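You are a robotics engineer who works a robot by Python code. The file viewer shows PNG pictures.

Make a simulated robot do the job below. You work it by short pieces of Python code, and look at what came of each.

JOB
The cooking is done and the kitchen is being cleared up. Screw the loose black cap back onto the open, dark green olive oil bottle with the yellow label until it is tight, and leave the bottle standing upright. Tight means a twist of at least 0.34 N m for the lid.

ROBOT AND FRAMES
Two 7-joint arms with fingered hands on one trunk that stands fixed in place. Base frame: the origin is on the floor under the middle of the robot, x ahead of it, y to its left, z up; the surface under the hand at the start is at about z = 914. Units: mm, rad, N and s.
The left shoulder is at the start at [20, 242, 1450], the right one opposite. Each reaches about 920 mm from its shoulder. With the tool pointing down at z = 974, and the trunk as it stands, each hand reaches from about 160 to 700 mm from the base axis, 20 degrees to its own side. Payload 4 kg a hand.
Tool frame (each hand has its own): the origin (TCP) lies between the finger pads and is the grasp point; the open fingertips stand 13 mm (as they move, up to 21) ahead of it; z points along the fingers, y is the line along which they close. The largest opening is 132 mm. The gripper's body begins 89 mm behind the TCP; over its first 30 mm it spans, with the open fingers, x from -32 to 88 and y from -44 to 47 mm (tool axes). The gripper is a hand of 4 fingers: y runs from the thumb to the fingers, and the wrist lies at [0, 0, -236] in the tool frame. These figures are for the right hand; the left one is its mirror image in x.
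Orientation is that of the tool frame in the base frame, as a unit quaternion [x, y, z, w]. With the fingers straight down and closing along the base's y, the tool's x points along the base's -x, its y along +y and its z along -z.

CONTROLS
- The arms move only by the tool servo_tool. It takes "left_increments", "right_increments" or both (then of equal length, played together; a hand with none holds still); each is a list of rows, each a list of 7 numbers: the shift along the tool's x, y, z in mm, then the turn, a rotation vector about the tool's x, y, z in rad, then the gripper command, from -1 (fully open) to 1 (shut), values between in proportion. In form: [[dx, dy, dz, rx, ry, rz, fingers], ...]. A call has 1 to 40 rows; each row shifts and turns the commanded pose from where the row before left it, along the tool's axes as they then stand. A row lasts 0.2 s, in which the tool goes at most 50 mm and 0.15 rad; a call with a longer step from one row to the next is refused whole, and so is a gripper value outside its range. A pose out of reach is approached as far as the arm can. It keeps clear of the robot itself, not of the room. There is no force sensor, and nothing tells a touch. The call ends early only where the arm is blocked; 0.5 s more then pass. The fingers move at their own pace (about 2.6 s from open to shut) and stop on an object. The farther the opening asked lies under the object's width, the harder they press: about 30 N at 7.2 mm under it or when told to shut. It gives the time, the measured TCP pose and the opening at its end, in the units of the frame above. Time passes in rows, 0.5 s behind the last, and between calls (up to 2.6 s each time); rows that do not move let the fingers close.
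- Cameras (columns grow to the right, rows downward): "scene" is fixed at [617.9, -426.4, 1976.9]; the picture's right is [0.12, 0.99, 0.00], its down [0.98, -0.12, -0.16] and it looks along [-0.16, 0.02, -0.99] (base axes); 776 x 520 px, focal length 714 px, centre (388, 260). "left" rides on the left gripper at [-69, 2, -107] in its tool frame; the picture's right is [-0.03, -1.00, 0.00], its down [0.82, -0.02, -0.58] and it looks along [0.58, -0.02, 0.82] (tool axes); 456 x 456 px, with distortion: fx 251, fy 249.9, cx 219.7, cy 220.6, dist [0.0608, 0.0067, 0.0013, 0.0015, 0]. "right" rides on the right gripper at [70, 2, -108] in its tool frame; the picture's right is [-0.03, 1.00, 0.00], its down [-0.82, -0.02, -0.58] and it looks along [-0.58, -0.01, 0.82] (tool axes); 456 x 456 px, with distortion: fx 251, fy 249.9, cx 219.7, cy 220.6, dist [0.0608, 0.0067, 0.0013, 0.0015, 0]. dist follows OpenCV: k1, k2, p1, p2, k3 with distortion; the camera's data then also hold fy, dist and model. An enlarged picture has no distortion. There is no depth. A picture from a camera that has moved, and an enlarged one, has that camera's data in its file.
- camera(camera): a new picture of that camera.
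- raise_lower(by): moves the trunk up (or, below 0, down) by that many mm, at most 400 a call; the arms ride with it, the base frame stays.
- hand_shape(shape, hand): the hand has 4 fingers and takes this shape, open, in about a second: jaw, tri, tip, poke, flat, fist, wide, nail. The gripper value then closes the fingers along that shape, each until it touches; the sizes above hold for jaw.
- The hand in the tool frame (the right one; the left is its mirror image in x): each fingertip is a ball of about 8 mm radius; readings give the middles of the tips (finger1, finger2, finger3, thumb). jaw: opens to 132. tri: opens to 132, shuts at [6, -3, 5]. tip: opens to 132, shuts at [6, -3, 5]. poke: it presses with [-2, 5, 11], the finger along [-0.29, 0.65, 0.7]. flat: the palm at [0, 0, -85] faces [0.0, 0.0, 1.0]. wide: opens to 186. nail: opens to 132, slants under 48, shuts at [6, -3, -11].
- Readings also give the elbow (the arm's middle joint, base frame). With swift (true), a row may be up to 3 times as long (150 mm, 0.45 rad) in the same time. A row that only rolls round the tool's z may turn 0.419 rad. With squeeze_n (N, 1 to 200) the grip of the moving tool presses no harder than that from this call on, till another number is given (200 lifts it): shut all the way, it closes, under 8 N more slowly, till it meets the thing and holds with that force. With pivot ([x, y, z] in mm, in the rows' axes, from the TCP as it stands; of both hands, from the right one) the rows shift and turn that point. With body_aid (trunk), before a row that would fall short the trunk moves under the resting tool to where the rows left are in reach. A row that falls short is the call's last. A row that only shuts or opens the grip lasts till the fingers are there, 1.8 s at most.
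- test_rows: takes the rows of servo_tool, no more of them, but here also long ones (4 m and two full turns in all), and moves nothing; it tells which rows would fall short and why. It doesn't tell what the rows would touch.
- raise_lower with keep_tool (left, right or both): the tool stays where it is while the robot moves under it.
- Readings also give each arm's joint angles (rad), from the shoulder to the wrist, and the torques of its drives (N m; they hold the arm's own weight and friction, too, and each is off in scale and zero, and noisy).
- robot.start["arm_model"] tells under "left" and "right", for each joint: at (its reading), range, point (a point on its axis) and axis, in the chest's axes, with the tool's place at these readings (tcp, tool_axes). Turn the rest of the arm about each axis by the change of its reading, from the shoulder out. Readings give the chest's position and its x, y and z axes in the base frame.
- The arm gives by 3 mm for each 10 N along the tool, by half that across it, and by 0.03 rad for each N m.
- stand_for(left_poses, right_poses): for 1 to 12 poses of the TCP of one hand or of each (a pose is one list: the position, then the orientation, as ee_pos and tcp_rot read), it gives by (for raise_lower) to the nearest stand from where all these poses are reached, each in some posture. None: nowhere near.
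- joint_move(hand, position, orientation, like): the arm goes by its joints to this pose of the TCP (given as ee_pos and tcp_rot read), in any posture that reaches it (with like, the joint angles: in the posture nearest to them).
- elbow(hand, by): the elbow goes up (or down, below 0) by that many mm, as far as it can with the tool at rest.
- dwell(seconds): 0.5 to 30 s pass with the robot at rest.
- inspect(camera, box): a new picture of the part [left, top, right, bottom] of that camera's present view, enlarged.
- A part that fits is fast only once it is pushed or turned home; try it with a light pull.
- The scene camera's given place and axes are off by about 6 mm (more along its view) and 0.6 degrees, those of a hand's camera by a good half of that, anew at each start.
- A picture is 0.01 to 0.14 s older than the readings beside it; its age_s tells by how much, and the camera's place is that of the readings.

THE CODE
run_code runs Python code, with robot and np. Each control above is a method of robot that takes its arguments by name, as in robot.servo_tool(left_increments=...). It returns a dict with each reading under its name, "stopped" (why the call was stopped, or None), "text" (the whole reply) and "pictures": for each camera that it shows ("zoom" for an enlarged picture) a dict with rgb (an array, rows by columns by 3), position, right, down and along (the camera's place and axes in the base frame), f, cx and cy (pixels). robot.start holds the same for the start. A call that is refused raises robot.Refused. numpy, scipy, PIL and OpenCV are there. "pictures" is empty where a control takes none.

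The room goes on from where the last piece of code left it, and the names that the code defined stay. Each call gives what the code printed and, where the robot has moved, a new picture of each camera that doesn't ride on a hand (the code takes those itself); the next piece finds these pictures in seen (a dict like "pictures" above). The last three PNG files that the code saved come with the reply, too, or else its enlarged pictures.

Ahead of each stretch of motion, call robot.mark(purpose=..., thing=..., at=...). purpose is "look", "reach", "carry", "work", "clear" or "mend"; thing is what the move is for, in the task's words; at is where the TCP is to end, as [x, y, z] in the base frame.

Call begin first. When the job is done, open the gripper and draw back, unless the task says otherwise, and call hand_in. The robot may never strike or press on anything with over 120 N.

Request:
begin()

```text
The code runs in /workdir/runs/start0.
time: 0.0
left_ee_pos: [395.6, -60.2, 1420.7]
left_tcp_rot: [0.0, 1.0, 0.001, 0.0]
left_opening: 132.2
left_shape: jaw
left_fingertips: [[-17.7, 74.7, 4.7], [18.2, 74.1, 5.8], [17.5, -74.1, 5.4], [-17.5, -74.3, 6.0]]
left_joint angles: [2.271, 0.113, -1.794, 1.574, -0.876, 1.47, -0.227]
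left_joint torques: [16.08, 3.59, 6.13, -4.41, -0.01, -0.03, -0.07]
left_elbow: [295.0, 249.6, 1671.2]
right_ee_pos: [372.8, -389.8, 1350.1]
right_tcp_rot: [0.001, 1.0, 0.0, 0.0]
right_opening: 131.9
right_shape: jaw
right_fingertips: [[17.7, 73.8, 5.5], [-17.6, 74.1, 5.5], [-17.8, -74.0, 4.6], [18.1, -73.8, 4.6]]
right_joint angles: [-0.216, 2.053, 0.363, 2.058, -1.103, 1.45, 2.173]
right_joint torques: [8.26, 10.64, 6.22, -2.7, 0.01, 0.06, 0.04]
right_elbow: [84.5, -550.8, 1611.9]
trunk travel left (down, up): [-675.0, 80.0]
chest position: [1.8, 0.1, 1447.2]
chest axes: [[1.0, -0.0001, -0.0024], [0.0001, 1.0, 0.0001], [0.0024, -0.0001, 1.0]]
at 0 s; pictures: scene
```

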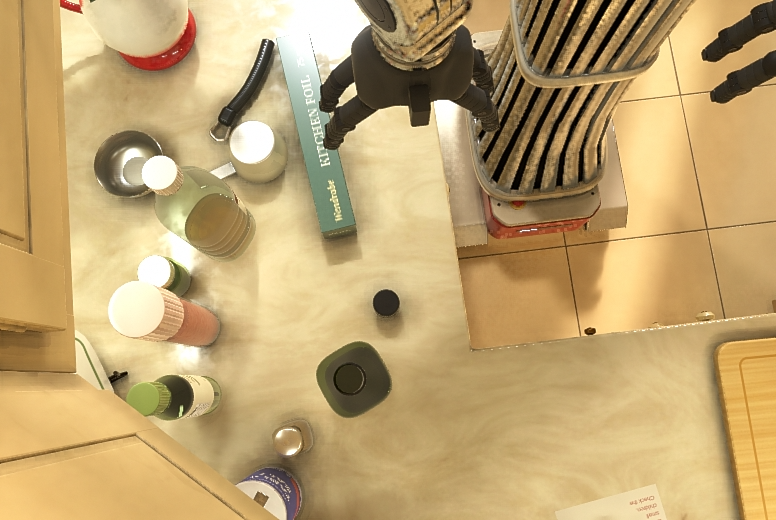

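```python
print(robot.start.keys())
print(robot.start['arm_model'])
from PIL import Image
sc=robot.start['pictures']['scene']
print({k:v for k,v in sc.items() if k!='rgb'})
z=robot.inspect(camera='scene',box=[300,270,450,420])
Image.fromarray(z['pictures']['zoom']['rgb']).save('z1.png')
print(z['text'])
l=robot.camera(camera='left'); r=robot.camera(camera='right')
Image.fromarray(l['pictures']['left']['rgb']).save('l.png')
Image.fromarray(r['pictures']['right']['rgb']).save('r.png')
print(l['text']);print({k:v for k,v in l['pictures']['left'].items() if k!='rgb'})
print({k:v for k,v in r['pictures']['right'].items() if k!='rgb'})
```

```text
dict_keys(['stopped', 'text', 'time', 'left_ee_pos', 'left_tcp_rot', 'left_opening', 'left_shape', 'left_fingertips', 'left_joint angles', 'left_joint torques', 'left_elbow', 'right_ee_pos', 'right_tcp_rot', 'right_opening', 'right_shape', 'right_fingertips', 'right_joint angles', 'right_joint torques', 'right_elbow', 'trunk travel left (down, up)', 'chest position', 'chest axes', 'pictures', 'arm_model'])
{'left': {'at': [2.27015, 0.11362, -1.79472, 1.57376, -0.87528, 1.46869, -0.22759], 'range': [[-1.15192, 2.96706], [-0.40143, 2.56563], [-2.56563, 2.56563], [0.03491, 2.51327], [-2.86234, 2.86234], [-2.00713, 2.00713], [-3.00197, 3.00197]], 'point': [[19.1, 170.5, 1.5], [19.1, 242.5, 1.5], [99.7, 254.5, 69.4], [294.8, 252.7, 224.8], [341.8, 154.9, 234.0], [391.8, -60.2, 211.8], [392.0, -60.2, 156.8]], 'axis': [[0.0, -1.0, 0.0001], [-0.6443, 0.0, 0.7648], [-0.7599, -0.1135, -0.6401], [0.6089, 0.2205, -0.762], [-0.2254, 0.9691, 0.1003], [0.9741, 0.2263, 0.003], [-0.0033, 0.0009, 1.0]], 'slides': [False, False, False, False, False, False, False], 'tcp': [392.6, -60.4, -24.6], 'tool_axes': [[-1.0, -0.0006, -0.0033], [-0.0006, 1.0, -0.0009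], [0.0033, -0.0009, -1.0]]}, 'right': {'at': [-0.21642, 2.05268, 0.36285, 2.05792, -1.10218, 1.45037, 2.17241], 'range': [[-1.15192, 2.96706], [-0.40143, 2.56563], [-2.56563, 2.56563], [0.03491, 2.51327], [-2.86234, 2.86234], [-2.00713, 2.00713], [-3.00197, 3.00197]], 'point': [[19.1, -170.3, 1.5], [19.1, -242.3, 1.5], [29.6, -336.3, 49.6], [84.4, -550.5, 164.9], [186.9, -513.8, 166.6], [368.9, -389.5, 140.5], [369.1, -389.5, 85.5]], 'axis': [[0.0, -1.0, 0.0001], [-0.9768, 0.0, 0.2142], [0.0993, -0.8861, 0.4528], [-0.1692, 0.4334, 0.8852], [0.8201, 0.5601, -0.1174], [-0.5642, 0.8257, -0.0019], [0.0033, -0.0001, -1.0]], 'slides': [False, False, False, False, False, False, False], 'tcp': [369.7, -389.5, -95.9], 'tool_axes': [[-1.0, 0.0022, -0.0033], [0.0022, 1.0, -0.0001], [0.0033, -0.0001, -1.0]]}}
{'position': array([ 617.9, -426.4, 1976.9]), 'right': array([0.1216, 0.9926, 0.    ]), 'down': array([ 0.9795, -0.12  , -0.162 ]), 'along': array([-0.1608,  0.0197, -0.9868]), 'f': 714.3, 'cx': 388.0, 'cy': 260.0, 'age_s': 0.093}
3.47 times; it has an f, cx and cy of its own
taken
{'position': array([ 462.9,  -59. , 1527.5]), 'right': array([ 0.0248, -0.9997,  0.002 ]), 'down': array([-0.8154, -0.0191,  0.5786]), 'along': array([-0.5784, -0.016 , -0.8156]), 'f': 251.0, 'cx': 219.7, 'cy': 220.6, 'fy': 249.9, 'dist': array([0.0608, 0.0067, 0.0013, 0.0015, 0.    ]), 'model': 'radial', 'age_s': 0.082}
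{'position': array([ 302.2, -388. , 1457.4]), 'right': array([ 2.820e-02,  9.996e-01, -8.000e-04]), 'down': array([ 0.815 , -0.0225,  0.5791]), 'along': array([ 0.5789, -0.017 , -0.8153]), 'f': 251.0, 'cx': 219.7, 'cy': 220.6, 'fy': 249.9, 'dist': array([0.0608, 0.0067, 0.0013, 0.0015, 0.    ]), 'model': 'radial', 'age_s': 0.078}
at 0 s; pictures: z1.png, l.png, r.png
```

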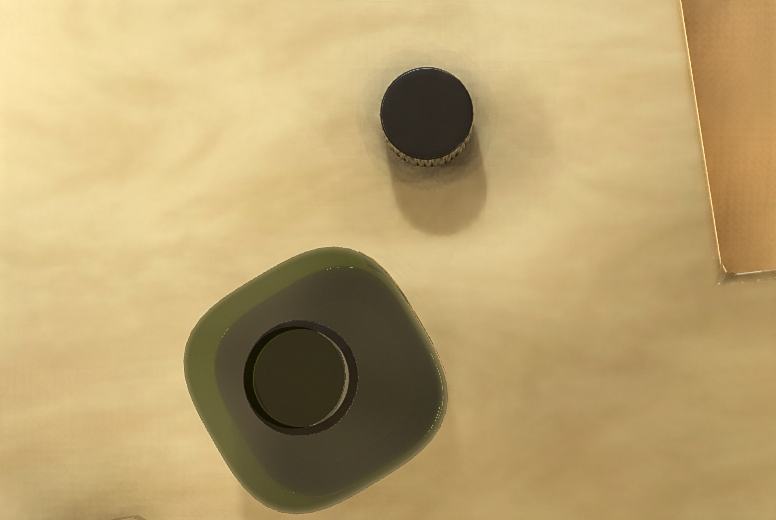

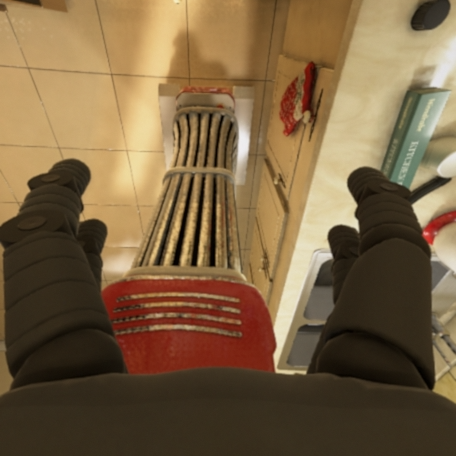

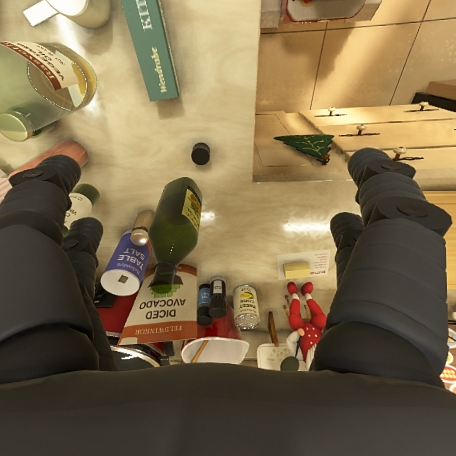

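```python
P={}
def info(p): return {k:v for k,v in p.items() if k!='rgb'}
def zoom(cam,box,name):
    z=robot.inspect(camera=cam,box=box)['pictures']['zoom']
    Image.fromarray(z['rgb']).save(name+'.png'); P[name]=z
    print(name,z['rgb'].shape,info(z)); return z
P['z1']=z['pictures']['zoom']; P['r0']=r['pictures']['right']; P['l0']=l['pictures']['left']
print(info(P['z1']))
zoom('right',[115,165,245,295],'r_b');zoom('right',[165,115,240,190],'r_c');zoom('left',[385,0,456,71],'l_c');
```

```text
{'position': array([ 617.9, -426.4, 1976.9]), 'right': array([0.1216, 0.9926, 0.    ]), 'down': array([ 0.9795, -0.12  , -0.162 ]), 'along': array([-0.1608,  0.0197, -0.9868]), 'f': 2476.4, 'cx': 433.1, 'cy': -34.7, 'age_s': 0.093}
r_b (456, 456, 3) {'position': array([ 302.2, -388. , 1457.4]), 'right': array([ 2.820e-02,  9.996e-01, -8.000e-04]), 'down': array([ 0.815 , -0.0225,  0.5791]), 'along': array([ 0.5789, -0.017 , -0.8153]), 'f': 881.7, 'cx': 365.9, 'cy': 195.3, 'age_s': 0.078}
r_c (456, 456, 3) {'position': array([ 302.2, -388. , 1457.4]), 'right': array([ 2.820e-02,  9.996e-01, -8.000e-04]), 'down': array([ 0.815 , -0.0225,  0.5791]), 'along': array([ 0.5789, -0.017 , -0.8153]), 'f': 1529.8, 'cx': 332.2, 'cy': 641.4, 'age_s': 0.078}
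l_c (456, 456, 3) {'position': array([ 462.9,  -59. , 1527.5]), 'right': array([ 0.0248, -0.9997,  0.002 ]), 'down': array([-0.8154, -0.0191,  0.5786]), 'along': array([-0.5784, -0.016 , -0.8156]), 'f': 1709.8, 'cx': -1043.8, 'cy': 1410.8, 'age_s': 0.082}
at 0 s; pictures: r_b.png, r_c.png, l_c.png
```

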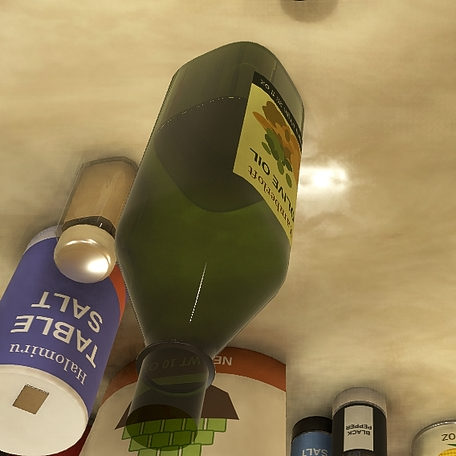

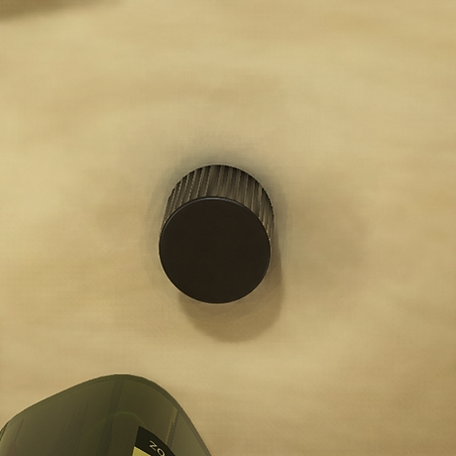

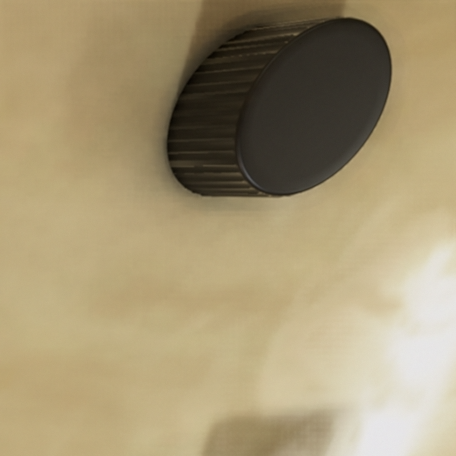

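```python
def ray(p,u,v):
    import cv2
    if 'dist' in p:
        K=np.array([[p['f'],0,p['cx']],[0,p['fy'],p['cy']],[0,0,1]])
        x,y=cv2.undistortPoints(np.array([[[u,v]]],float),K,np.array(p['dist']))[0,0]
    else: x,y=(u-p['cx'])/p['f'],(v-p['cy'])/p['f']
    d=p['along']+x*p['right']+y*p['down']; return np.array(p['position']),d/np.linalg.norm(d)
def tri(*obs):
    A=np.zeros((3,3));b=np.zeros(3);rs=[]
    for p,u,v in obs:
        o,d=ray(p,u,v);M=np.eye(3)-np.outer(d,d);A+=M;b+=M@o;rs.append((o,M))
    X=np.linalg.solve(A,b);return X,[round(float(np.linalg.norm(M@(X-o))),1) for o,M in rs]
def onz(p,u,v,z):
    o,d=ray(p,u,v);return o+d*(z-o[2])/d[2]
def proj(p,X):
    d=np.array(X)-p['position'];z=d@p['along'];x=d@p['right']/z;y=d@p['down']/z
    if 'dist' in p:
        k1,k2,p1,p2,k3=p['dist'];r2=x*x+y*y;k=1+k1*r2+k2*r2*r2+k3*r2**3
        x,y=x*k+2*p1*x*y+p2*(r2+2*x*x),y*k+p1*(r2+2*y*y)+2*p2*x*y
        return np.array([p['f']*x+p['cx'],p['fy']*y+p['cy']])
    return np.array([p['f']*x+p['cx'],p['f']*y+p['cy']])
print(tri((P['z1'],426.5,113.5),(P['r_c'],215,250),(P['l_c'],314,106)))
print(tri((P['r_c'],215,250),(P['l_c'],314,106)))
print(tri((P['z1'],426.5,113.5),(P['r_c'],215,250)))
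print(tri((P['z1'],297,377),(P['r_b'],163,425)))
zoom('right',[140,250,200,310],'r_n');
zoom('scene',[315,335,400,420],'s_b');
zoom('scene',[356,275,416,335],'s_c');
```

```text
(array([ 500.93878735, -426.6447357 ,  942.6215875 ]), [14.9, 8.5, 8.8])
(array([ 495.75531655, -432.99986113,  941.45033335]), [3.9, 3.9])
(array([ 507.59622713, -426.23046005,  925.47748144]), [10.5, 10.5])
(array([ 611.79697414, -477.77384393, 1196.97037226]), [9.5, 9.5])
r_n (456, 456, 3) {'position': array([ 302.2, -388. , 1457.4]), 'right': array([ 2.820e-02,  9.996e-01, -8.000e-04]), 'down': array([ 0.815 , -0.0225,  0.5791]), 'along': array([ 0.5789, -0.017 , -0.8153]), 'f': 1917.3, 'cx': 605.1, 'cy': -223.8, 'age_s': 0.078}
s_b (520, 776, 3) {'position': array([ 617.9, -426.4, 1976.9]), 'right': array([0.1216, 0.9926, 0.    ]), 'down': array([ 0.9795, -0.12  , -0.162 ]), 'along': array([-0.1608,  0.0197, -0.9868]), 'f': 4370.1, 'cx': 574.6, 'cy': -458.8, 'age_s': 0.093}
s_c (520, 776, 3) {'position': array([ 617.9, -426.4, 1976.9]), 'right': array([0.1216, 0.9926, 0.    ]), 'down': array([ 0.9795, -0.12  , -0.162 ]), 'along': array([-0.1608,  0.0197, -0.9868]), 'f': 6191.0, 'cx': 405.3, 'cy': -130.0, 'age_s': 0.093}
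at 0 s; pictures: r_n.png, s_b.png, s_c.png
```

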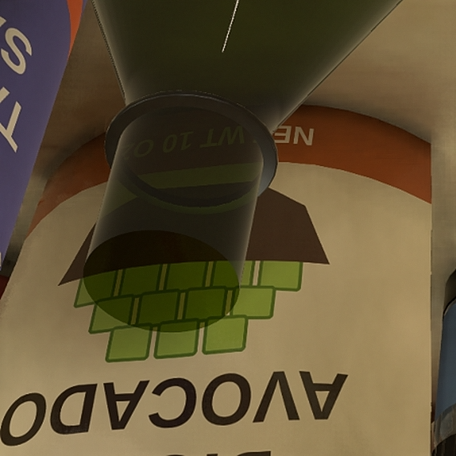

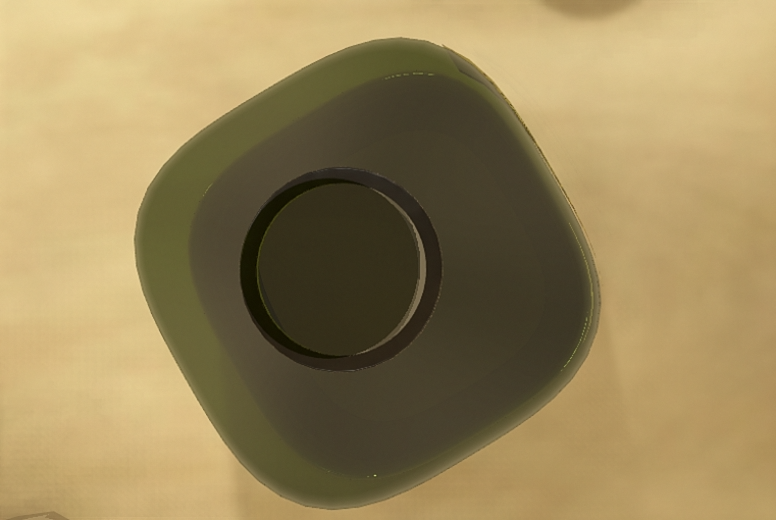

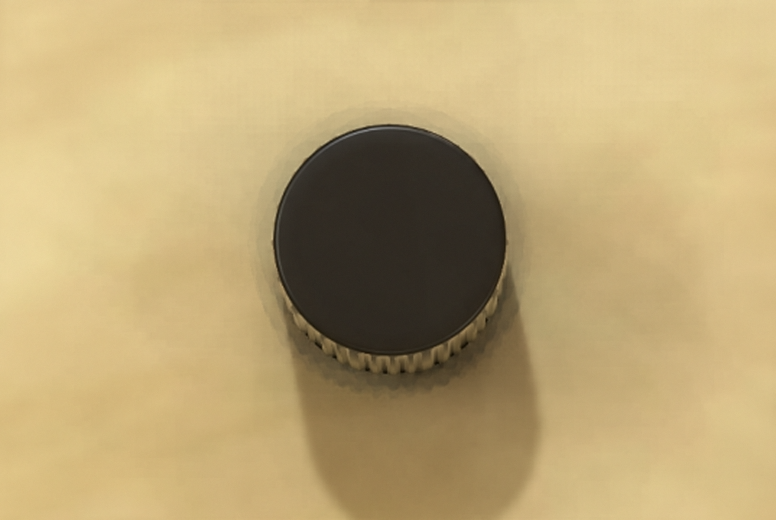

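```python
from scipy.spatial.transform import Rotation as Rot
from scipy.optimize import least_squares
def quat(x=None,y=None,z=None):
    if x is None: x=np.cross(y,z)
    if y is None: y=np.cross(z,x)
    return Rot.from_matrix(np.array([x,y,z],float).T).as_quat()
def Rleft(az,tilt):
    z=np.array([np.cos(az)*np.cos(tilt),np.sin(az)*np.cos(tilt),-np.sin(tilt)])
    y=np.array([-np.sin(az),np.cos(az),0]); return Rot.from_quat(quat(y=y,z=z))
def Rdown(yaw): return Rot.from_euler('z',yaw)*Rot.from_quat([0,1,0,0])
az=np.radians(-67.4)
for zz in (1000,1050,1080):
  for tilt in (0,15,30):
    q=Rleft(az,np.radians(tilt)).as_quat()
    try:
        a=robot.stand_for(left_poses=[[605,-483,zz,*q]])
        b=robot.stand_for(left_poses=[[605,-483,zz,*q]],right_poses=[[605,-483,1205,*Rdown(0).as_quat()]])
        print(zz,tilt,a['text'],'|',b['text'])
    except Exception as e: print(e)
```

```text
1000 0 by: None | by: None
1000 15 by: None | by: None
1000 30 by: None | by: None
1050 0 by: None | by: None
1050 15 by: None | by: None
1050 30 by: None | by: None
1080 0 by: None | by: None
1080 15 by: None | by: None
1080 30 by: None | by: None
at 0 s; pictures: scene
```

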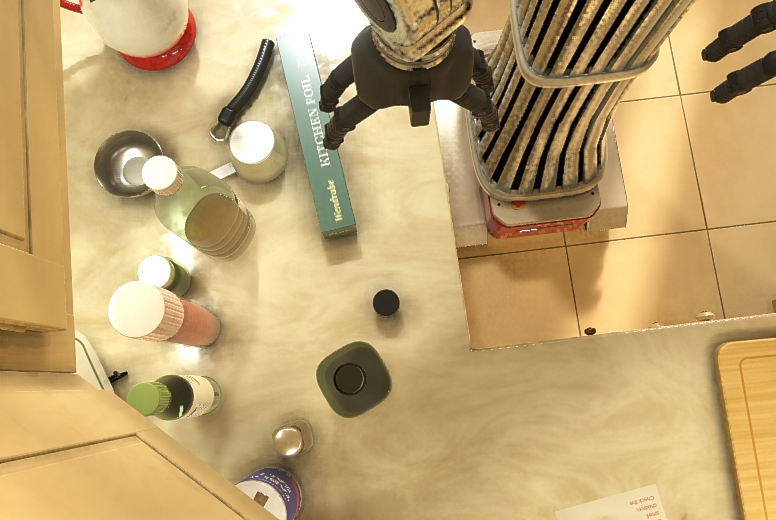

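```python
import time
t=time.time()
for pos in ([605,-483,1080],[605,-483,1150],[590,-450,1080],[600,-400,1060],[620,-300,1060],[630,-200,1060],[630,-100,1060],[500,-430,1060],[520,-390,1060]):
  out=[]
  for azd in (-67,-51,-35):
    for tilt in (0,20):
      q=Rleft(np.radians(azd),np.radians(tilt)).as_quat()
      a=robot.stand_for(left_poses=[[*pos,*q]]); out.append((azd,tilt,a.get('by')))
  print(pos,out)
print(time.time()-t)
print(a)
for p in ([471,349],[457,245],[433,100],[700,322],[776,313]):
    print(p,onz(sc,*p,914))
```

```text
[605, -483, 1080] [(-67, 0, None), (-67, 20, None), (-51, 0, None), (-51, 20, None), (-35, 0, None), (-35, 20, None)]
[605, -483, 1150] [(-67, 0, None), (-67, 20, None), (-51, 0, None), (-51, 20, None), (-35, 0, None), (-35, 20, None)]
[590, -450, 1080] [(-67, 0, None), (-67, 20, None), (-51, 0, None), (-51, 20, None), (-35, 0, None), (-35, 20, None)]
[600, -400, 1060] [(-67, 0, -500.0), (-67, 20, -400.0), (-51, 0, -600.0), (-51, 20, None), (-35, 0, None), (-35, 20, None)]
[620, -300, 1060] [(-67, 0, -500.0), (-67, 20, -400.0), (-51, 0, -500.0), (-51, 20, -400.0), (-35, 0, -500.0), (-35, 20, -400.0)]
[630, -200, 1060] [(-67, 0, -300.0), (-67, 20, -400.0), (-51, 0, -300.0), (-51, 20, -200.0), (-35, 0, -200.0), (-35, 20, -200.0)]
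[630, -100, 1060] [(-67, 0, -300.0), (-67, 20, -200.0), (-51, 0, -200.0), (-51, 20, -100.0), (-35, 0, -100.0), (-35, 20, -100.0)]
[500, -430, 1060] [(-67, 0, -600.0), (-67, 20, -300.0), (-51, 0, -600.0), (-51, 20, None), (-35, 0, None), (-35, 20, None)]
[520, -390, 1060] [(-67, 0, -500.0), (-67, 20, -300.0), (-51, 0, -500.0), (-51, 20, -300.0), (-35, 0, None), (-35, 20, None)]
3.97940993309021
{'stopped': None, 'text': 'by: None', 'by': None, 'pictures': {}}
[471, 349] [ 591.90541859 -299.64582336  914.        ]
[457, 245] [ 434.56423676 -298.74886178  914.        ]
[433, 100] [ 201.30808395 -304.38673899  914.        ]
[700, 322] [593.82767921  43.89298332 914.        ]
[776, 313] [594.41328438 158.84905862 914.        ]
at 0 s; pictures: scene
```

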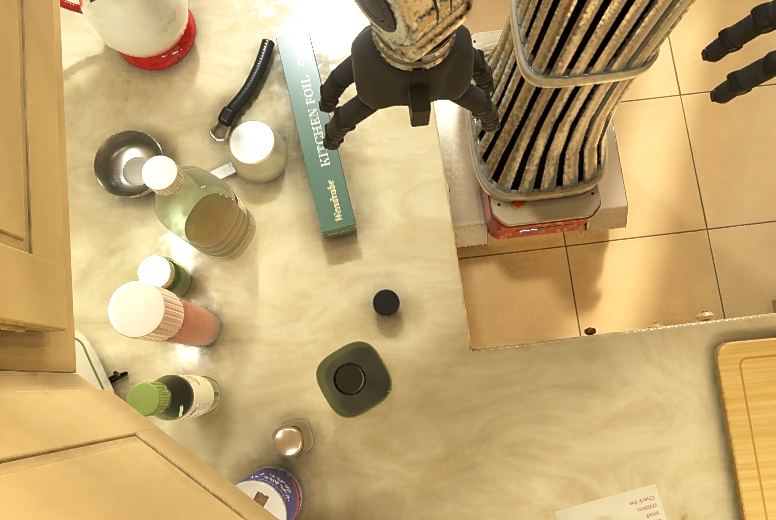

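```python
t=time.time()
for pos in ([598,-467,1060],[598,-467,1000]):
  out=[]
  for azd in (-110,-100,-90,-80,-67):
    for tilt in (-10,0,15,30):
      q=Rleft(np.radians(azd),np.radians(tilt)).as_quat()
      a=robot.stand_for(left_poses=[[*pos,*q]])
      if a.get('by') is not None: out.append((azd,tilt,a.get('by')))
  print(pos,out)
for pos in ([650,-300],[650,-250],[650,-200],[650,-150],[650,-100],[650,-50],[610,-350],[560,-360],[500,-360],[440,-360],[380,-360]):
  out=[]
  for azd in (-90,-75,-60,-45,-30):
    for tilt in (0,20,40):
      q=Rleft(np.radians(azd),np.radians(tilt)).as_quat()
      a=robot.stand_for(left_poses=[[*pos,1060,*q]],right_poses=[[*pos,1225,*Rdown(0).as_quat()]])
      if a.get('by') is not None: out.append((azd,tilt,a.get('by')))
  print(pos,out)
print(time.time()-t)
```

```text
[598, -467, 1060] []
[598, -467, 1000] []
[650, -300] [(-45, 20, -100.0)]
[650, -250] [(-60, 20, -100.0), (-60, 40, -100.0), (-45, 0, -100.0), (-45, 20, -100.0), (-45, 40, -100.0), (-30, 0, -100.0), (-30, 20, -100.0), (-30, 40, -100.0)]
[650, -200] [(-75, 20, -100.0), (-60, 0, -100.0), (-60, 20, -100.0), (-60, 40, -100.0), (-45, 0, -100.0), (-45, 20, -100.0), (-45, 40, -100.0), (-30, 20, -100.0), (-30, 40, -100.0)]
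[650, -150] [(-75, 20, -100.0), (-75, 40, -100.0), (-60, 0, -100.0), (-60, 20, -100.0), (-60, 40, -100.0), (-45, 0, -100.0), (-45, 20, -100.0), (-45, 40, -100.0), (-30, 0, 0.0), (-30, 20, -100.0), (-30, 40, -100.0)]
[650, -100] [(-60, 20, 0.0), (-60, 40, 0.0), (-45, 0, 0.0), (-45, 20, 0.0), (-45, 40, 0.0), (-30, 0, 0.0), (-30, 40, 0.0)]
[650, -50] []
[610, -350] [(-60, 0, -200.0), (-60, 20, -200.0), (-45, 20, -200.0)]
[560, -360] [(-90, 0, -300.0), (-90, 20, -300.0), (-75, 0, -200.0), (-75, 20, -200.0), (-75, 40, -200.0), (-60, 0, -200.0), (-60, 20, -200.0), (-60, 40, -200.0), (-45, 20, -200.0)]
[500, -360] [(-90, 0, -300.0), (-90, 20, -200.0), (-90, 40, -200.0), (-75, 0, -300.0), (-75, 20, -200.0), (-75, 40, -200.0), (-60, 0, -200.0), (-60, 20, -200.0), (-60, 40, -200.0), (-45, 0, -300.0), (-45, 20, -200.0), (-45, 40, -200.0)]
[440, -360] [(-90, 0, -300.0), (-90, 20, -300.0), (-90, 40, -300.0), (-75, 0, -200.0), (-75, 20, -200.0), (-75, 40, -300.0), (-60, 0, -200.0), (-60, 20, -200.0), (-60, 40, -200.0), (-45, 0, -200.0), (-45, 40, -200.0)]
[380, -360] [(-90, 0, -200.0), (-90, 20, -200.0), (-90, 40, -200.0), (-75, 0, -200.0), (-75, 20, -100.0), (-75, 40, -100.0), (-60, 0, -200.0), (-60, 20, -100.0), (-60, 40, -100.0), (-45, 0, -200.0)]
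16.466343879699707
at 0 s; pictures: scene
```

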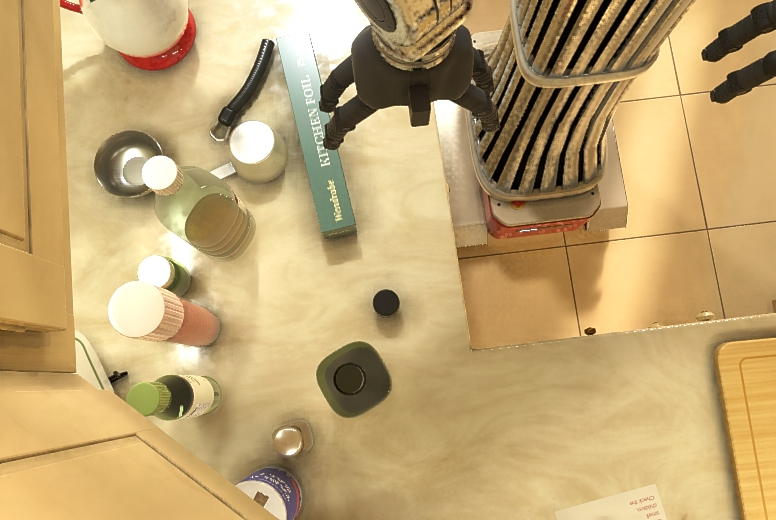

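```python
t=time.time()
for pos in ([603,-480],[585,-445],[590,-410],[600,-380],[580,-380]):
  out=[]
  for zz in (1040,1090):
   for azd in (-80,-67,-55):
    for tilt in (0,15,30):
      q=Rleft(np.radians(azd),np.radians(tilt)).as_quat()
      a=robot.stand_for(left_poses=[[*pos,zz,*q]],right_poses=[[*pos,1205,*Rdown(0).as_quat()]])
      if a.get('by') is not None: out.append((zz,azd,tilt,a.get('by')))
  print(pos,out)
print(time.time()-t)
for pos in ([497,-433,930],[603,-480,1180],[603,-480,1210]):
    print(robot.stand_for(right_poses=[[*pos,*Rdown(0).as_quat()]])['text'])
```

```text
[603, -480] []
[585, -445] []
[590, -410] [(1040, -67, 0, -300.0), (1040, -67, 15, -300.0), (1090, -67, 0, -300.0), (1090, -67, 15, -300.0)]
[600, -380] [(1040, -67, 0, -300.0), (1040, -67, 15, -300.0), (1040, -67, 30, -300.0), (1040, -55, 0, -300.0), (1040, -55, 15, -200.0), (1040, -55, 30, -300.0), (1090, -80, 0, -300.0), (1090, -67, 0, -200.0), (1090, -67, 15, -200.0), (1090, -67, 30, -300.0), (1090, -55, 0, -300.0), (1090, -55, 15, -200.0), (1090, -55, 30, -300.0)]
[580, -380] [(1040, -80, 0, -300.0), (1040, -80, 15, -300.0), (1040, -67, 0, -300.0), (1040, -67, 15, -200.0), (1040, -67, 30, -200.0), (1040, -55, 0, -300.0), (1040, -55, 15, -300.0), (1040, -55, 30, -300.0), (1090, -80, 0, -300.0), (1090, -80, 15, -300.0), (1090, -67, 0, -200.0), (1090, -67, 15, -200.0), (1090, -67, 30, -200.0), (1090, -55, 0, -200.0), (1090, -55, 15, -200.0), (1090, -55, 30, -300.0)]
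6.990758895874023
by: -100.0
by: 0.0
by: 0.0
at 0 s; pictures: scene
```

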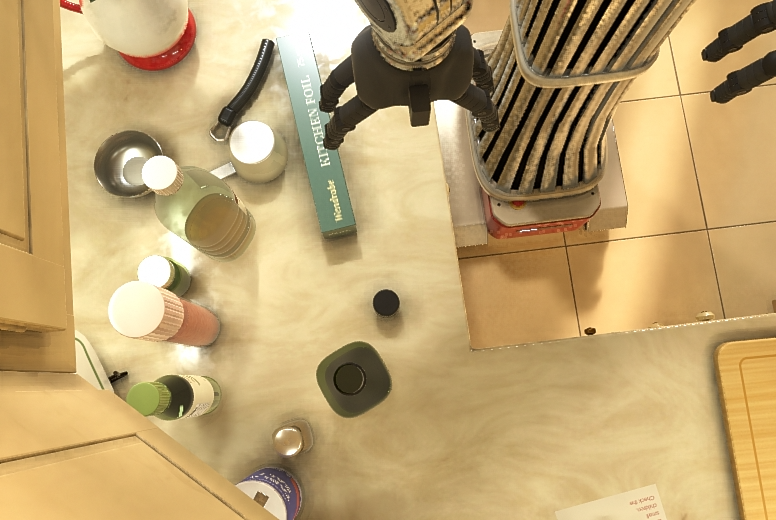

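```python
for zc in (1300,1370,1450,1550):
    pts=[onz(sc,*p,zc) for p in ([60,0],[76,372],[112,392],[280,520])]
    a,b=pts[2][:2],pts[3][:2];d=(b-a)/np.linalg.norm(b-a);n=np.array([-d[1],d[0]])
    print(zc,[np.round(p[:2]) for p in pts],'dist bottle',(np.array([612,-470])-a)@n, np.degrees(np.arctan2(d[1],d[0])))
zoom('scene',[0,280,360,520],'s_cab');zoom('scene',[0,0,400,300],'s_cab2');zoom('scene',[290,0,530,170],'s_hand');
```

```text
1300 [array([ 200., -713.]), array([ 578., -716.]), array([ 600., -683.]), array([ 733., -539.])] dist bottle 135.59874552012468 47.42041978998244
1370 [array([ 243., -683.]), array([ 582., -686.]), array([ 602., -657.]), array([ 721., -527.])] dist bottle 118.97468118666521 47.42041978998245
1450 [array([ 292., -649.]), array([ 586., -652.]), array([ 604., -626.]), array([ 707., -514.])] dist bottle 99.9757505198544 47.420419789982475
1550 [array([ 354., -607.]), array([ 592., -609.]), array([ 607., -588.]), array([ 690., -497.])] dist bottle 76.2270871863409 47.420419789982496
s_cab (520, 776, 3) {'position': array([ 617.9, -426.4, 1976.9]), 'right': array([0.1216, 0.9926, 0.    ]), 'down': array([ 0.9795, -0.12  , -0.162 ]), 'along': array([-0.1608,  0.0197, -0.9868]), 'f': 1539.8, 'cx': 836.4, 'cy': -40.4, 'age_s': 0.093}
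s_cab2 (520, 776, 3) {'position': array([ 617.9, -426.4, 1976.9]), 'right': array([0.1216, 0.9926, 0.    ]), 'down': array([ 0.9795, -0.12  , -0.162 ]), 'along': array([-0.1608,  0.0197, -0.9868]), 'f': 1238.2, 'cx': 672.5, 'cy': 450.7, 'age_s': 0.093}
s_hand (520, 776, 3) {'position': array([ 617.9, -426.4, 1976.9]), 'right': array([0.1216, 0.9926, 0.    ]), 'down': array([ 0.9795, -0.12  , -0.162 ]), 'along': array([-0.1608,  0.0197, -0.9868]), 'f': 2185.1, 'cx': 320.7, 'cy': 795.3, 'age_s': 0.093}
at 0 s; pictures: s_cab.png, s_cab2.png, s_hand.png
```

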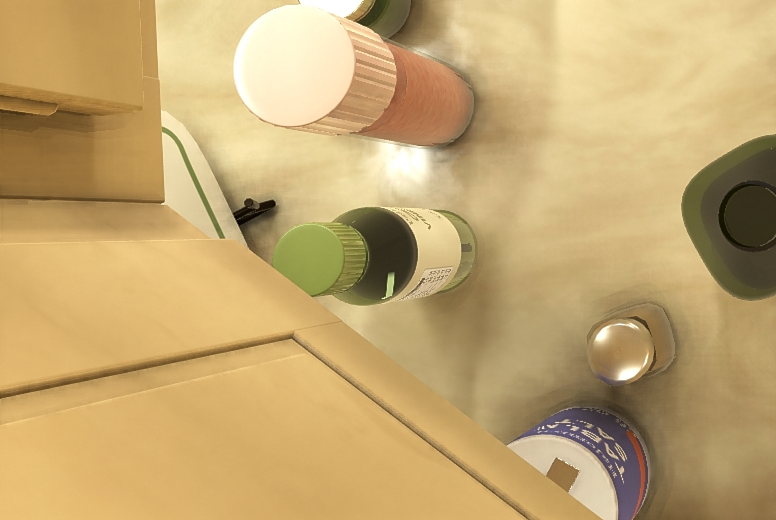

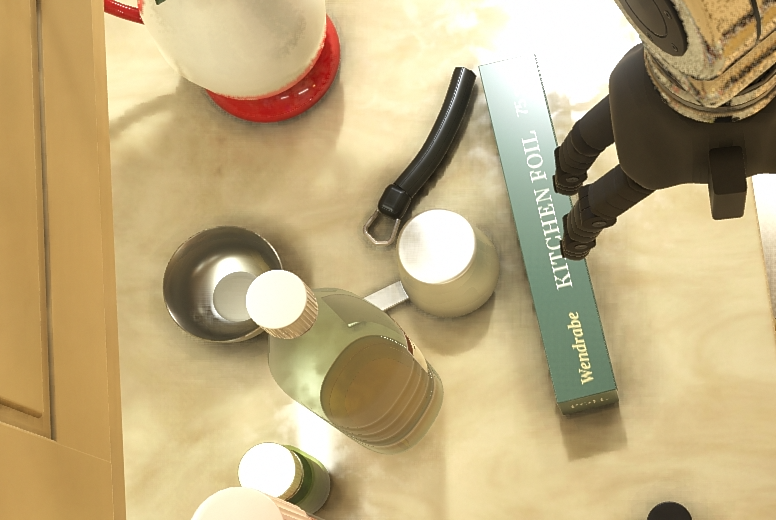

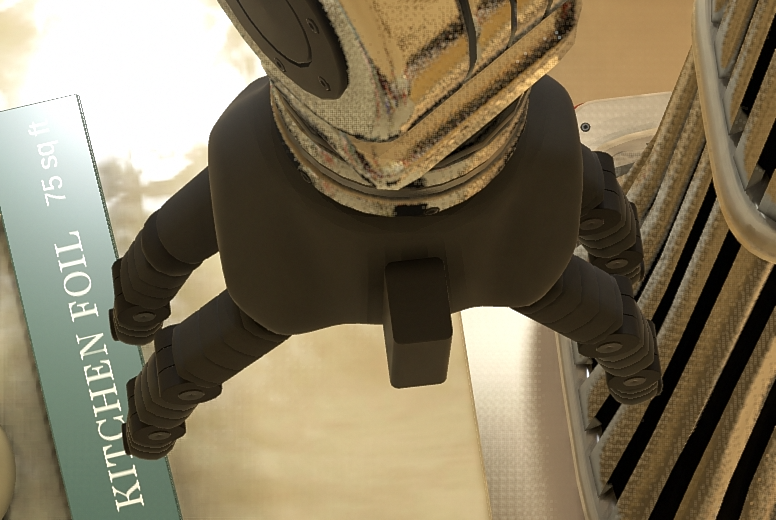

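```python
S=robot.start
cmd={'right':[np.array(S['right_ee_pos'],float),Rot.from_quat(S['right_tcp_rot']),-1.0],
     'left':[np.array(S['left_ee_pos'],float),Rot.from_quat(S['left_tcp_rot']),-1.0]}
def gv(w): return float(np.clip(1-2*w/132.,-1,1))
def torows(poses,start):
    p,R=start[0].copy(),start[1];rows=[]
    for P_,R_,g in poses:
        d=R.inv().apply(np.array(P_)-p);rv=(R.inv()*R_).as_rotvec()
        rows.append([*map(float,d),*map(float,rv),float(g)]);p,R=np.array(P_,float),R_
    return rows
def ease(n):
    t=np.arange(1,n+1)/n; return 0.35*t+0.65*(3*t**2-2*t**3)
def line(a,p1,R1,g,n):
    p0,R0=a[0],a[1];rv=(R0.inv()*R1).as_rotvec()
    return [(p0+(np.array(p1,float)-p0)*s,R0*Rot.from_rotvec(rv*s),g) for s in ease(n)]
def yaw_of(q):
    x=Rot.from_quat(q).apply([1,0,0]);return np.degrees(np.arctan2(-x[1],-x[0]))
last=None
def show(o,h='right'):
    R=Rot.from_quat(o[h+'_tcp_rot'])
    print('t',o['time'],'stopped',o['stopped'],'pos',o[h+'_ee_pos'],'yaw %.2f'%yaw_of(o[h+'_tcp_rot']),'z',np.round(R.apply([0,0,1]),4),'open',o[h+'_opening'])
    print(' tips',o[h+'_fingertips']);print(' q',o[h+'_joint angles'],'tau',o[h+'_joint torques'],'elbow',o[h+'_elbow'],'chest',o['chest position'])
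def run(poses,h='right',**kw):
    global last
    rows=torows(poses,cmd[h]);o=robot.servo_tool(**{h+'_increments':rows},**kw)
    cmd[h]=[np.array(poses[-1][0],float),poses[-1][1],poses[-1][2]];last=o;show(o,h)
    if o['stopped'] or 'short' in o['text']: print(o['text'])
    return o
def pic(cam,name):
    p=robot.camera(camera=cam)['pictures'][cam];P[name]=p;p['rd']=last;Image.fromarray(p['rgb']).save(name+'.png');return p
a=line(cmd['right'],[497,-433,995],Rdown(np.radians(-15)),gv(60),11)
b=line(a[-1],[497,-433,935],Rdown(np.radians(-15)),gv(60),2)
c=line(b[-1],[490,-430,1240],Rdown(np.radians(-15)),gv(60),3)
d=[(np.array([490,-430,1240])+np.array([113,-50,0])*s,Rdown(np.radians(-15+255*s)),0) for s in np.arange(1,9)/8]
e=[(np.array([603,-480,1200]),Rdown(np.radians(240-300*s)),0) for s in np.arange(1,9)/8]
print(robot.test_rows(right_increments=torows(a+b+c+d+e,cmd['right'])))
```

```text
{'stopped': None, 'text': 'right hand would fall short: row 10, 11, 12, 13, 14 (row 10: joint 1, 2 at its end (1 is at the shoulder); short by 17.0 mm and 0.017 rad; another posture of the arm reaches the last pose; with body_aid the robot looks for a place from which the rows are in reach)\nright fingertips at the last pose, as now bent (base frame): [[656.0, -427.0, 1196.0], [674.0, -459.0, 1196.0], [546.0, -533.0, 1196.0], [528.0, -501.0, 1196.0]]', 'right hand would fall short': 'row 10, 11, 12, 13, 14 (row 10: joint 1, 2 at its end (1 is at the shoulder); short by 17.0 mm and 0.017 rad; another posture of the arm reaches the last pose; with body_aid the robot looks for a place from which the rows are in reach)', 'right fingertips at the last pose, as now bent (base frame)': [[656.0, -427.0, 1196.0], [674.0, -459.0, 1196.0], [546.0, -533.0, 1196.0], [528.0, -501.0, 1196.0]],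 'pictures': {}}
at 0 s; pictures: scene
```

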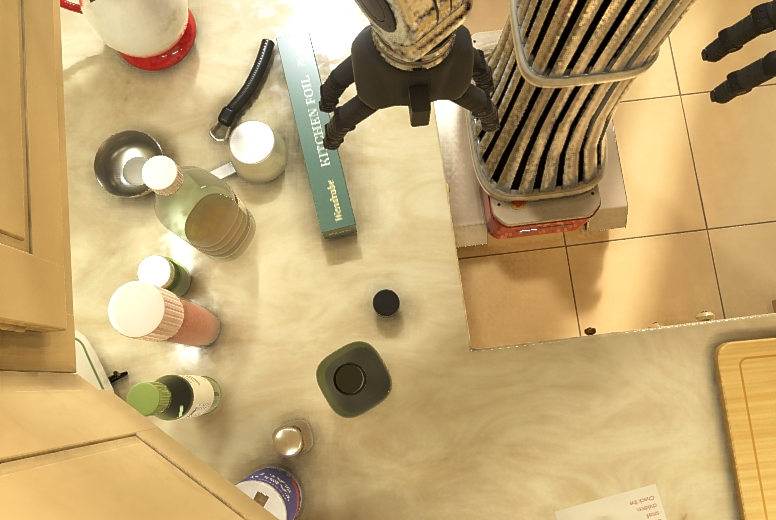

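```python
def fk(h,q):
    m=S['arm_model'][h];R=Rot.identity();t=np.zeros(3);pts=[]
    for i in range(7):
        ax=np.array(m['axis'][i]);ax=ax/np.linalg.norm(ax);pt=np.array(m['point'][i])
        pts.append(R.apply(pt)+t)
        Ri=Rot.from_rotvec(ax*(q[i]-m['at'][i]));ti=pt-Ri.apply(pt)
        t=R.apply(ti)+t;R=R*Ri
    return R.apply(m['tcp'])+t,R*Rot.from_matrix(np.array(m['tool_axes']).T),pts
def ik(h,p,R,q0,w=0.02,j7free=True):
    m=S['arm_model'][h];rg=np.array(m['range']).copy()
    if j7free: rg[6]=[-9,9]
    def f(q):
        a,b,_=fk(h,q);return np.r_[a-p,200*(b*R.inv()).as_rotvec(),w*(q-q0)]
    s=least_squares(f,np.clip(q0,rg[:,0]+1e-3,rg[:,1]-1e-3),bounds=(rg[:,0],rg[:,1]));return s.x,np.linalg.norm(s.fun[:6])
ch=np.array(S['chest position'])
for by in (-80,-120,-160,-200,-250):
    up=np.array([0,0,-by])
    a=line(cmd['right'],np.array([497,-433,995])+up,Rdown(np.radians(-15)),gv(60),8)
    b=line(a[-1],np.array([497,-433,930])+up,Rdown(np.radians(-15)),gv(60),2)
    c=line(b[-1],np.array([490,-430,1245])+up,Rdown(np.radians(-15)),gv(60),4)
    d=[(np.array([490,-430,1245])+up+np.array([113,-50,0])*s,Rdown(np.radians(-15+240*s)),0) for s in np.arange(1,9)/8]
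    e=[(np.array([603,-480,1200])+up,Rdown(np.radians(225-300*s)),0) for s in np.arange(1,9)/8]
    print(by,robot.test_rows(right_increments=torows(a+b+c+d+e,cmd['right']))['text'].split('\n')[0])
    q=np.array(S['right_joint angles'])
    for i,(p_,R_,g) in enumerate(a+b+c+d+e):
        q,err=ik('right',p_-ch,R_,q)
        if i in (7,9,13,21,29): print('   ',i,np.round(q,2),round(err,1),np.round(fk('right',q)[2][3]+ch-up))
```

```text
-80 right hand would fall short: row 10 (row 10: joint 1, 2 at its end (1 is at the shoulder); short by 26.0 mm and 0.0 rad; another posture of the arm reaches the last pose; with body_aid the robot looks for a place from which the rows are in reach)
    7 [-1.15  2.29  0.46  1.54 -1.17  0.83  2.21] 0.0 [ 255. -498. 1443.]
    9 [-1.15  2.57  0.07  1.56 -0.69  0.42  1.96] 20.9 [ 305. -433. 1462.]
    13 [-0.5   2.57  0.05  1.6  -0.61  1.07  1.9 ] 0.0 [ 191. -433. 1615.]
    21 [-1.06  2.42  0.8   0.9  -1.02  1.5  -2.34] 0.0 [ 276. -459. 1487.]
    29 [-0.98  2.57  0.31  0.95 -0.6   1.26  2.77] 0.0 [ 288. -427. 1511.]
-120 every row is in reach
    7 [-1.05  2.27  0.45  1.58 -1.16  0.91  2.21] 0.0 [ 241. -504. 1423.]
    9 [-1.15  2.44  0.27  1.51 -0.94  0.66  2.1 ] 0.0 [ 284. -465. 1413.]
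    13 [-0.48  2.43  0.24  1.56 -0.78  1.27  2.02] 0.0 [ 173. -467. 1557.]
    21 [-1.05  2.43  0.9   0.83 -1.08  1.61 -2.35] 0.0 [ 277. -453. 1453.]
    29 [-0.95  2.57  0.35  0.91 -0.63  1.35  2.77] 0.0 [ 283. -426. 1482.]
-160 every row is in reach
    7 [-0.95  2.25  0.44  1.61 -1.14  0.98  2.2 ] 0.0 [ 227. -508. 1402.]
    9 [-1.11  2.29  0.45  1.56 -1.16  0.85  2.21] 0.0 [ 250. -500. 1371.]
    13 [-0.53  2.3   0.53  1.5  -0.95  1.5   2.11] 0.0 [ 169. -496. 1487.]
    21 [-1.06  2.46  1.03  0.73 -1.16  1.73 -2.38] 0.0 [ 284. -443. 1417.]
    29 [-0.93  2.56  0.43  0.84 -0.69  1.46  2.77] 0.0 [ 280. -426. 1448.]
-200 every row is in reach
    7 [-0.86  2.25  0.44  1.62 -1.11  1.06  2.19] 0.0 [ 214. -510. 1379.]
    9 [-1.01  2.27  0.44  1.59 -1.15  0.93  2.21] 0.0 [ 236. -505. 1352.]
    13 [-0.5   2.34  0.54  1.42 -0.91  1.58  2.08] 0.0 [ 168. -486. 1461.]
    21 [-1.05  2.54  1.04  0.56 -1.16  1.82 -2.46] 0.0 [ 294. -420. 1389.]
    29 [-0.93  2.57  0.53  0.74 -0.76  1.58  2.76] 0.0 [ 282. -422. 1409.]
-250 right hand would fall short: row 22, 23 (row 22: joint 2, 6 at its end (1 is at the shoulder); short by 13.0 mm and 0.401 rad; another posture of the arm reaches the last pose; with body_aid the robot looks for a place from which the rows are in reach)
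    7 [-0.76  2.25  0.44  1.62 -1.07  1.16  2.17] 0.0 [ 200. -509. 1348.]
    9 [-0.89  2.25  0.43  1.62 -1.12  1.03  2.19] 0.0 [ 220. -508. 1324.]
    13 [-0.48  2.39  0.57  1.3  -0.87  1.68  2.03] 0.0 [ 169. -471. 1426.]
    21 [-1.11  2.57  1.57  0.46 -1.63  1.99 -2.49] 9.2 [ 302. -409. 1337.]
    29 [-1.14  2.53  1.39  0.53 -1.46  1.91  2.79] 0.0 [ 301. -421. 1323.]
at 0 s; pictures: scene
```

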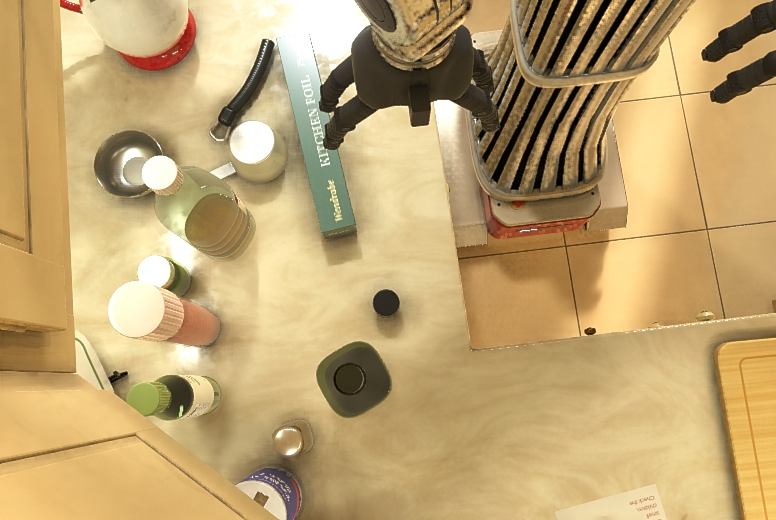

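```python
robot.mark(purpose='reach',thing='black cap',at=[497,-433,995])
o=robot.raise_lower(by=-140);last=o;show(o);show(o,'left')
for h in ('left','right'): cmd[h]=[np.array(o[h+'_ee_pos'],float),Rot.from_quat(o[h+'_tcp_rot']),-1.0]
pic('right','r1')
a=line(cmd['right'],[497,-433,995],Rdown(np.radians(-15)),gv(60),8)
t=robot.test_rows(right_increments=torows(a,cmd['right']))['text'];print(t)
if t.startswith('every'):
    run(a);pic('right','r2')
```

```text
t 2.2 stopped None pos [371.6, -389.3, 1209.6] yaw -0.23 z [ 0.  0. -1.] open 131.9
 tips [[17.7, 73.8, 5.5], [-17.6, 74.1, 5.5], [-17.8, -74.0, 4.6], [18.1, -73.8, 4.6]]
 q [-0.077, 2.316, 0.08, 2.07, -0.909, 1.21, 2.016] tau [7.62, 9.27, 4.86, -3.65, 0.1, -0.05, 0.0] elbow [75.3, -504.2, 1547.4] chest [5.3, -0.2, 1306.0]
t 2.2 stopped None pos [394.0, -60.0, 1281.9] yaw 0.11 z [-0.     0.002 -1.   ] open 132.2
 tips [[-17.7, 74.7, 4.7], [18.2, 74.1, 5.8], [17.5, -74.1, 5.4], [-17.5, -74.3, 6.0]]
 q [2.023, 0.133, -1.468, 1.585, -1.134, 1.712, -0.063] tau [17.21, 1.92, 7.41, -2.23, -0.09, -0.06, -0.04] elbow [344.9, 257.6, 1458.3] chest [5.3, -0.2, 1306.0]
every row is in reach
right fingertips at the last pose, as now bent (base frame): [[498.0, -357.0, 991.0], [533.0, -366.0, 991.0], [495.0, -509.0, 991.0], [460.0, -500.0, 991.0]]
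t 5.1 stopped None pos [496.4, -433.0, 997.2] yaw -15.06 z [-0.0022 -0.0017 -1.    ] open 59.7
 tips [[18.3, 37.8, 4.7], [-17.2, 37.7, 5.3], [-18.1, -37.5, 5.4], [17.3, -37.9, 5.2]]
 q [-0.887, 2.4, 0.223, 1.62, -0.946, 0.805, 2.114] tau [15.4, 5.28, 3.88, -2.92, 0.09, 0.14, 0.03] elbow [251.4, -476.2, 1446.9] chest [6.1, 0.4, 1308.3]
at 5 s; pictures: scene, r1.png, r2.png
```

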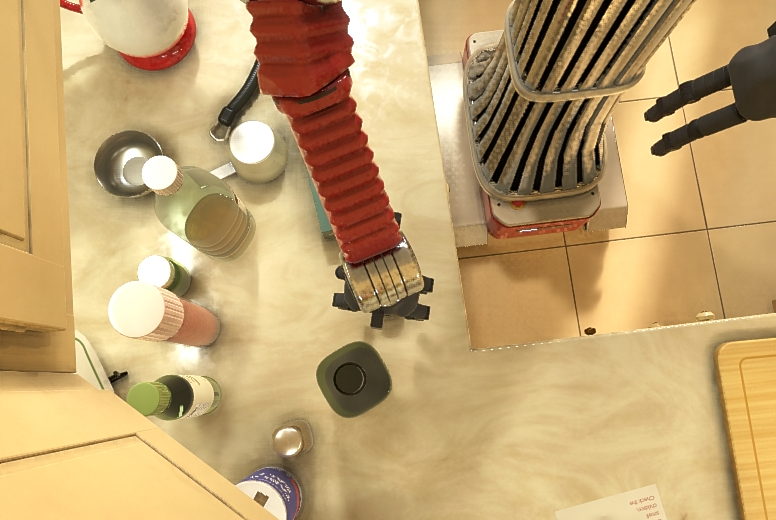

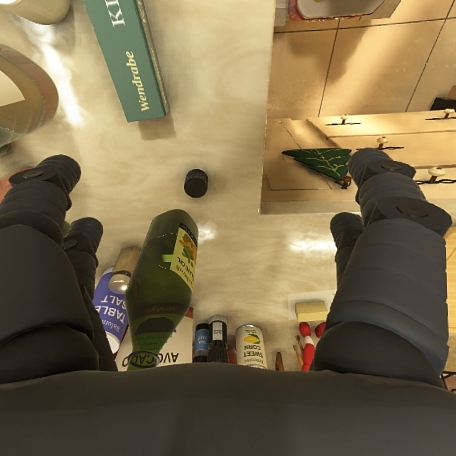

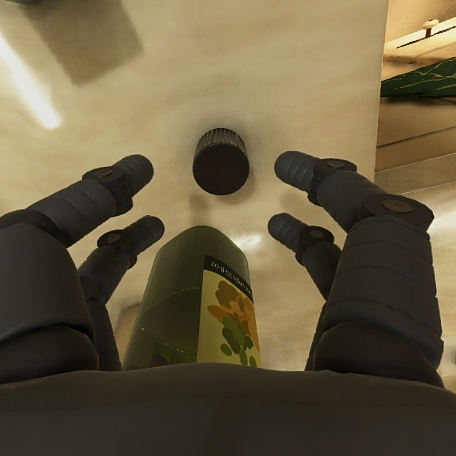

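```python
zoom('right',[175,115,265,205],'r2c');zoom('right',[100,100,340,340],'r2f');zoom('right',[125,210,285,370],'r2b')
o=last;Rt=Rot.from_quat(o['right_tcp_rot']);pt=np.array(o['right_ee_pos'])
print('cam in tool',Rt.inv().apply(P['r2']['position']-pt),[np.round(Rt.inv().apply(P['r2'][k]),4) for k in ('right','down','along')])
from PIL import ImageDraw
im=Image.fromarray(P['r2f']['rgb']).resize((912,912),Image.LANCZOS);d=ImageDraw.Draw(im)
for tp in o['right_fingertips']:
    X=pt+Rt.apply(tp);u=proj(P['r2f'],X)*2;r_=2*8*P['r2f']['f']/((X-P['r2f']['position'])@P['r2f']['along'])
    d.ellipse([u[0]-r_,u[1]-r_,u[0]+r_,u[1]+r_],outline='red')
im.save('r2f.png')
```

```text
r2c (456, 456, 3) {'position': array([ 428.9, -412.3, 1105.5]), 'right': array([ 0.2863,  0.9582, -0.0027]), 'down': array([ 0.7836, -0.2325,  0.5761]), 'along': array([ 0.5514, -0.167 , -0.8174]), 'f': 1274.8, 'cx': 226.7, 'cy': 534.3, 'age_s': 0.095}
r2f (456, 456, 3) {'position': array([ 428.9, -412.3, 1105.5]), 'right': array([ 0.2863,  0.9582, -0.0027]), 'down': array([ 0.7836, -0.2325,  0.5761]), 'along': array([ 0.5514, -0.167 , -0.8174]), 'f': 481.6, 'cx': 227.8, 'cy': 229.4, 'age_s': 0.095}
r2b (456, 456, 3) {'position': array([ 428.9, -412.3, 1105.5]), 'right': array([ 0.2863,  0.9582, -0.0027]), 'down': array([ 0.7836, -0.2325,  0.5761]), 'along': array([ 0.5514, -0.167 , -0.8174]), 'f': 720.0, 'cx': 269.6, 'cy': 33.0, 'age_s': 0.095}
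cam in tool [  70.74649115    2.20678713 -108.18361281] [array([-2.750e-02,  9.997e-01,  4.000e-04]), array([-0.8161, -0.0222, -0.5775]), array([-0.5773, -0.0162,  0.8164])]
at 5 s; pictures: r2c.png, r2b.png, r2f.png
```

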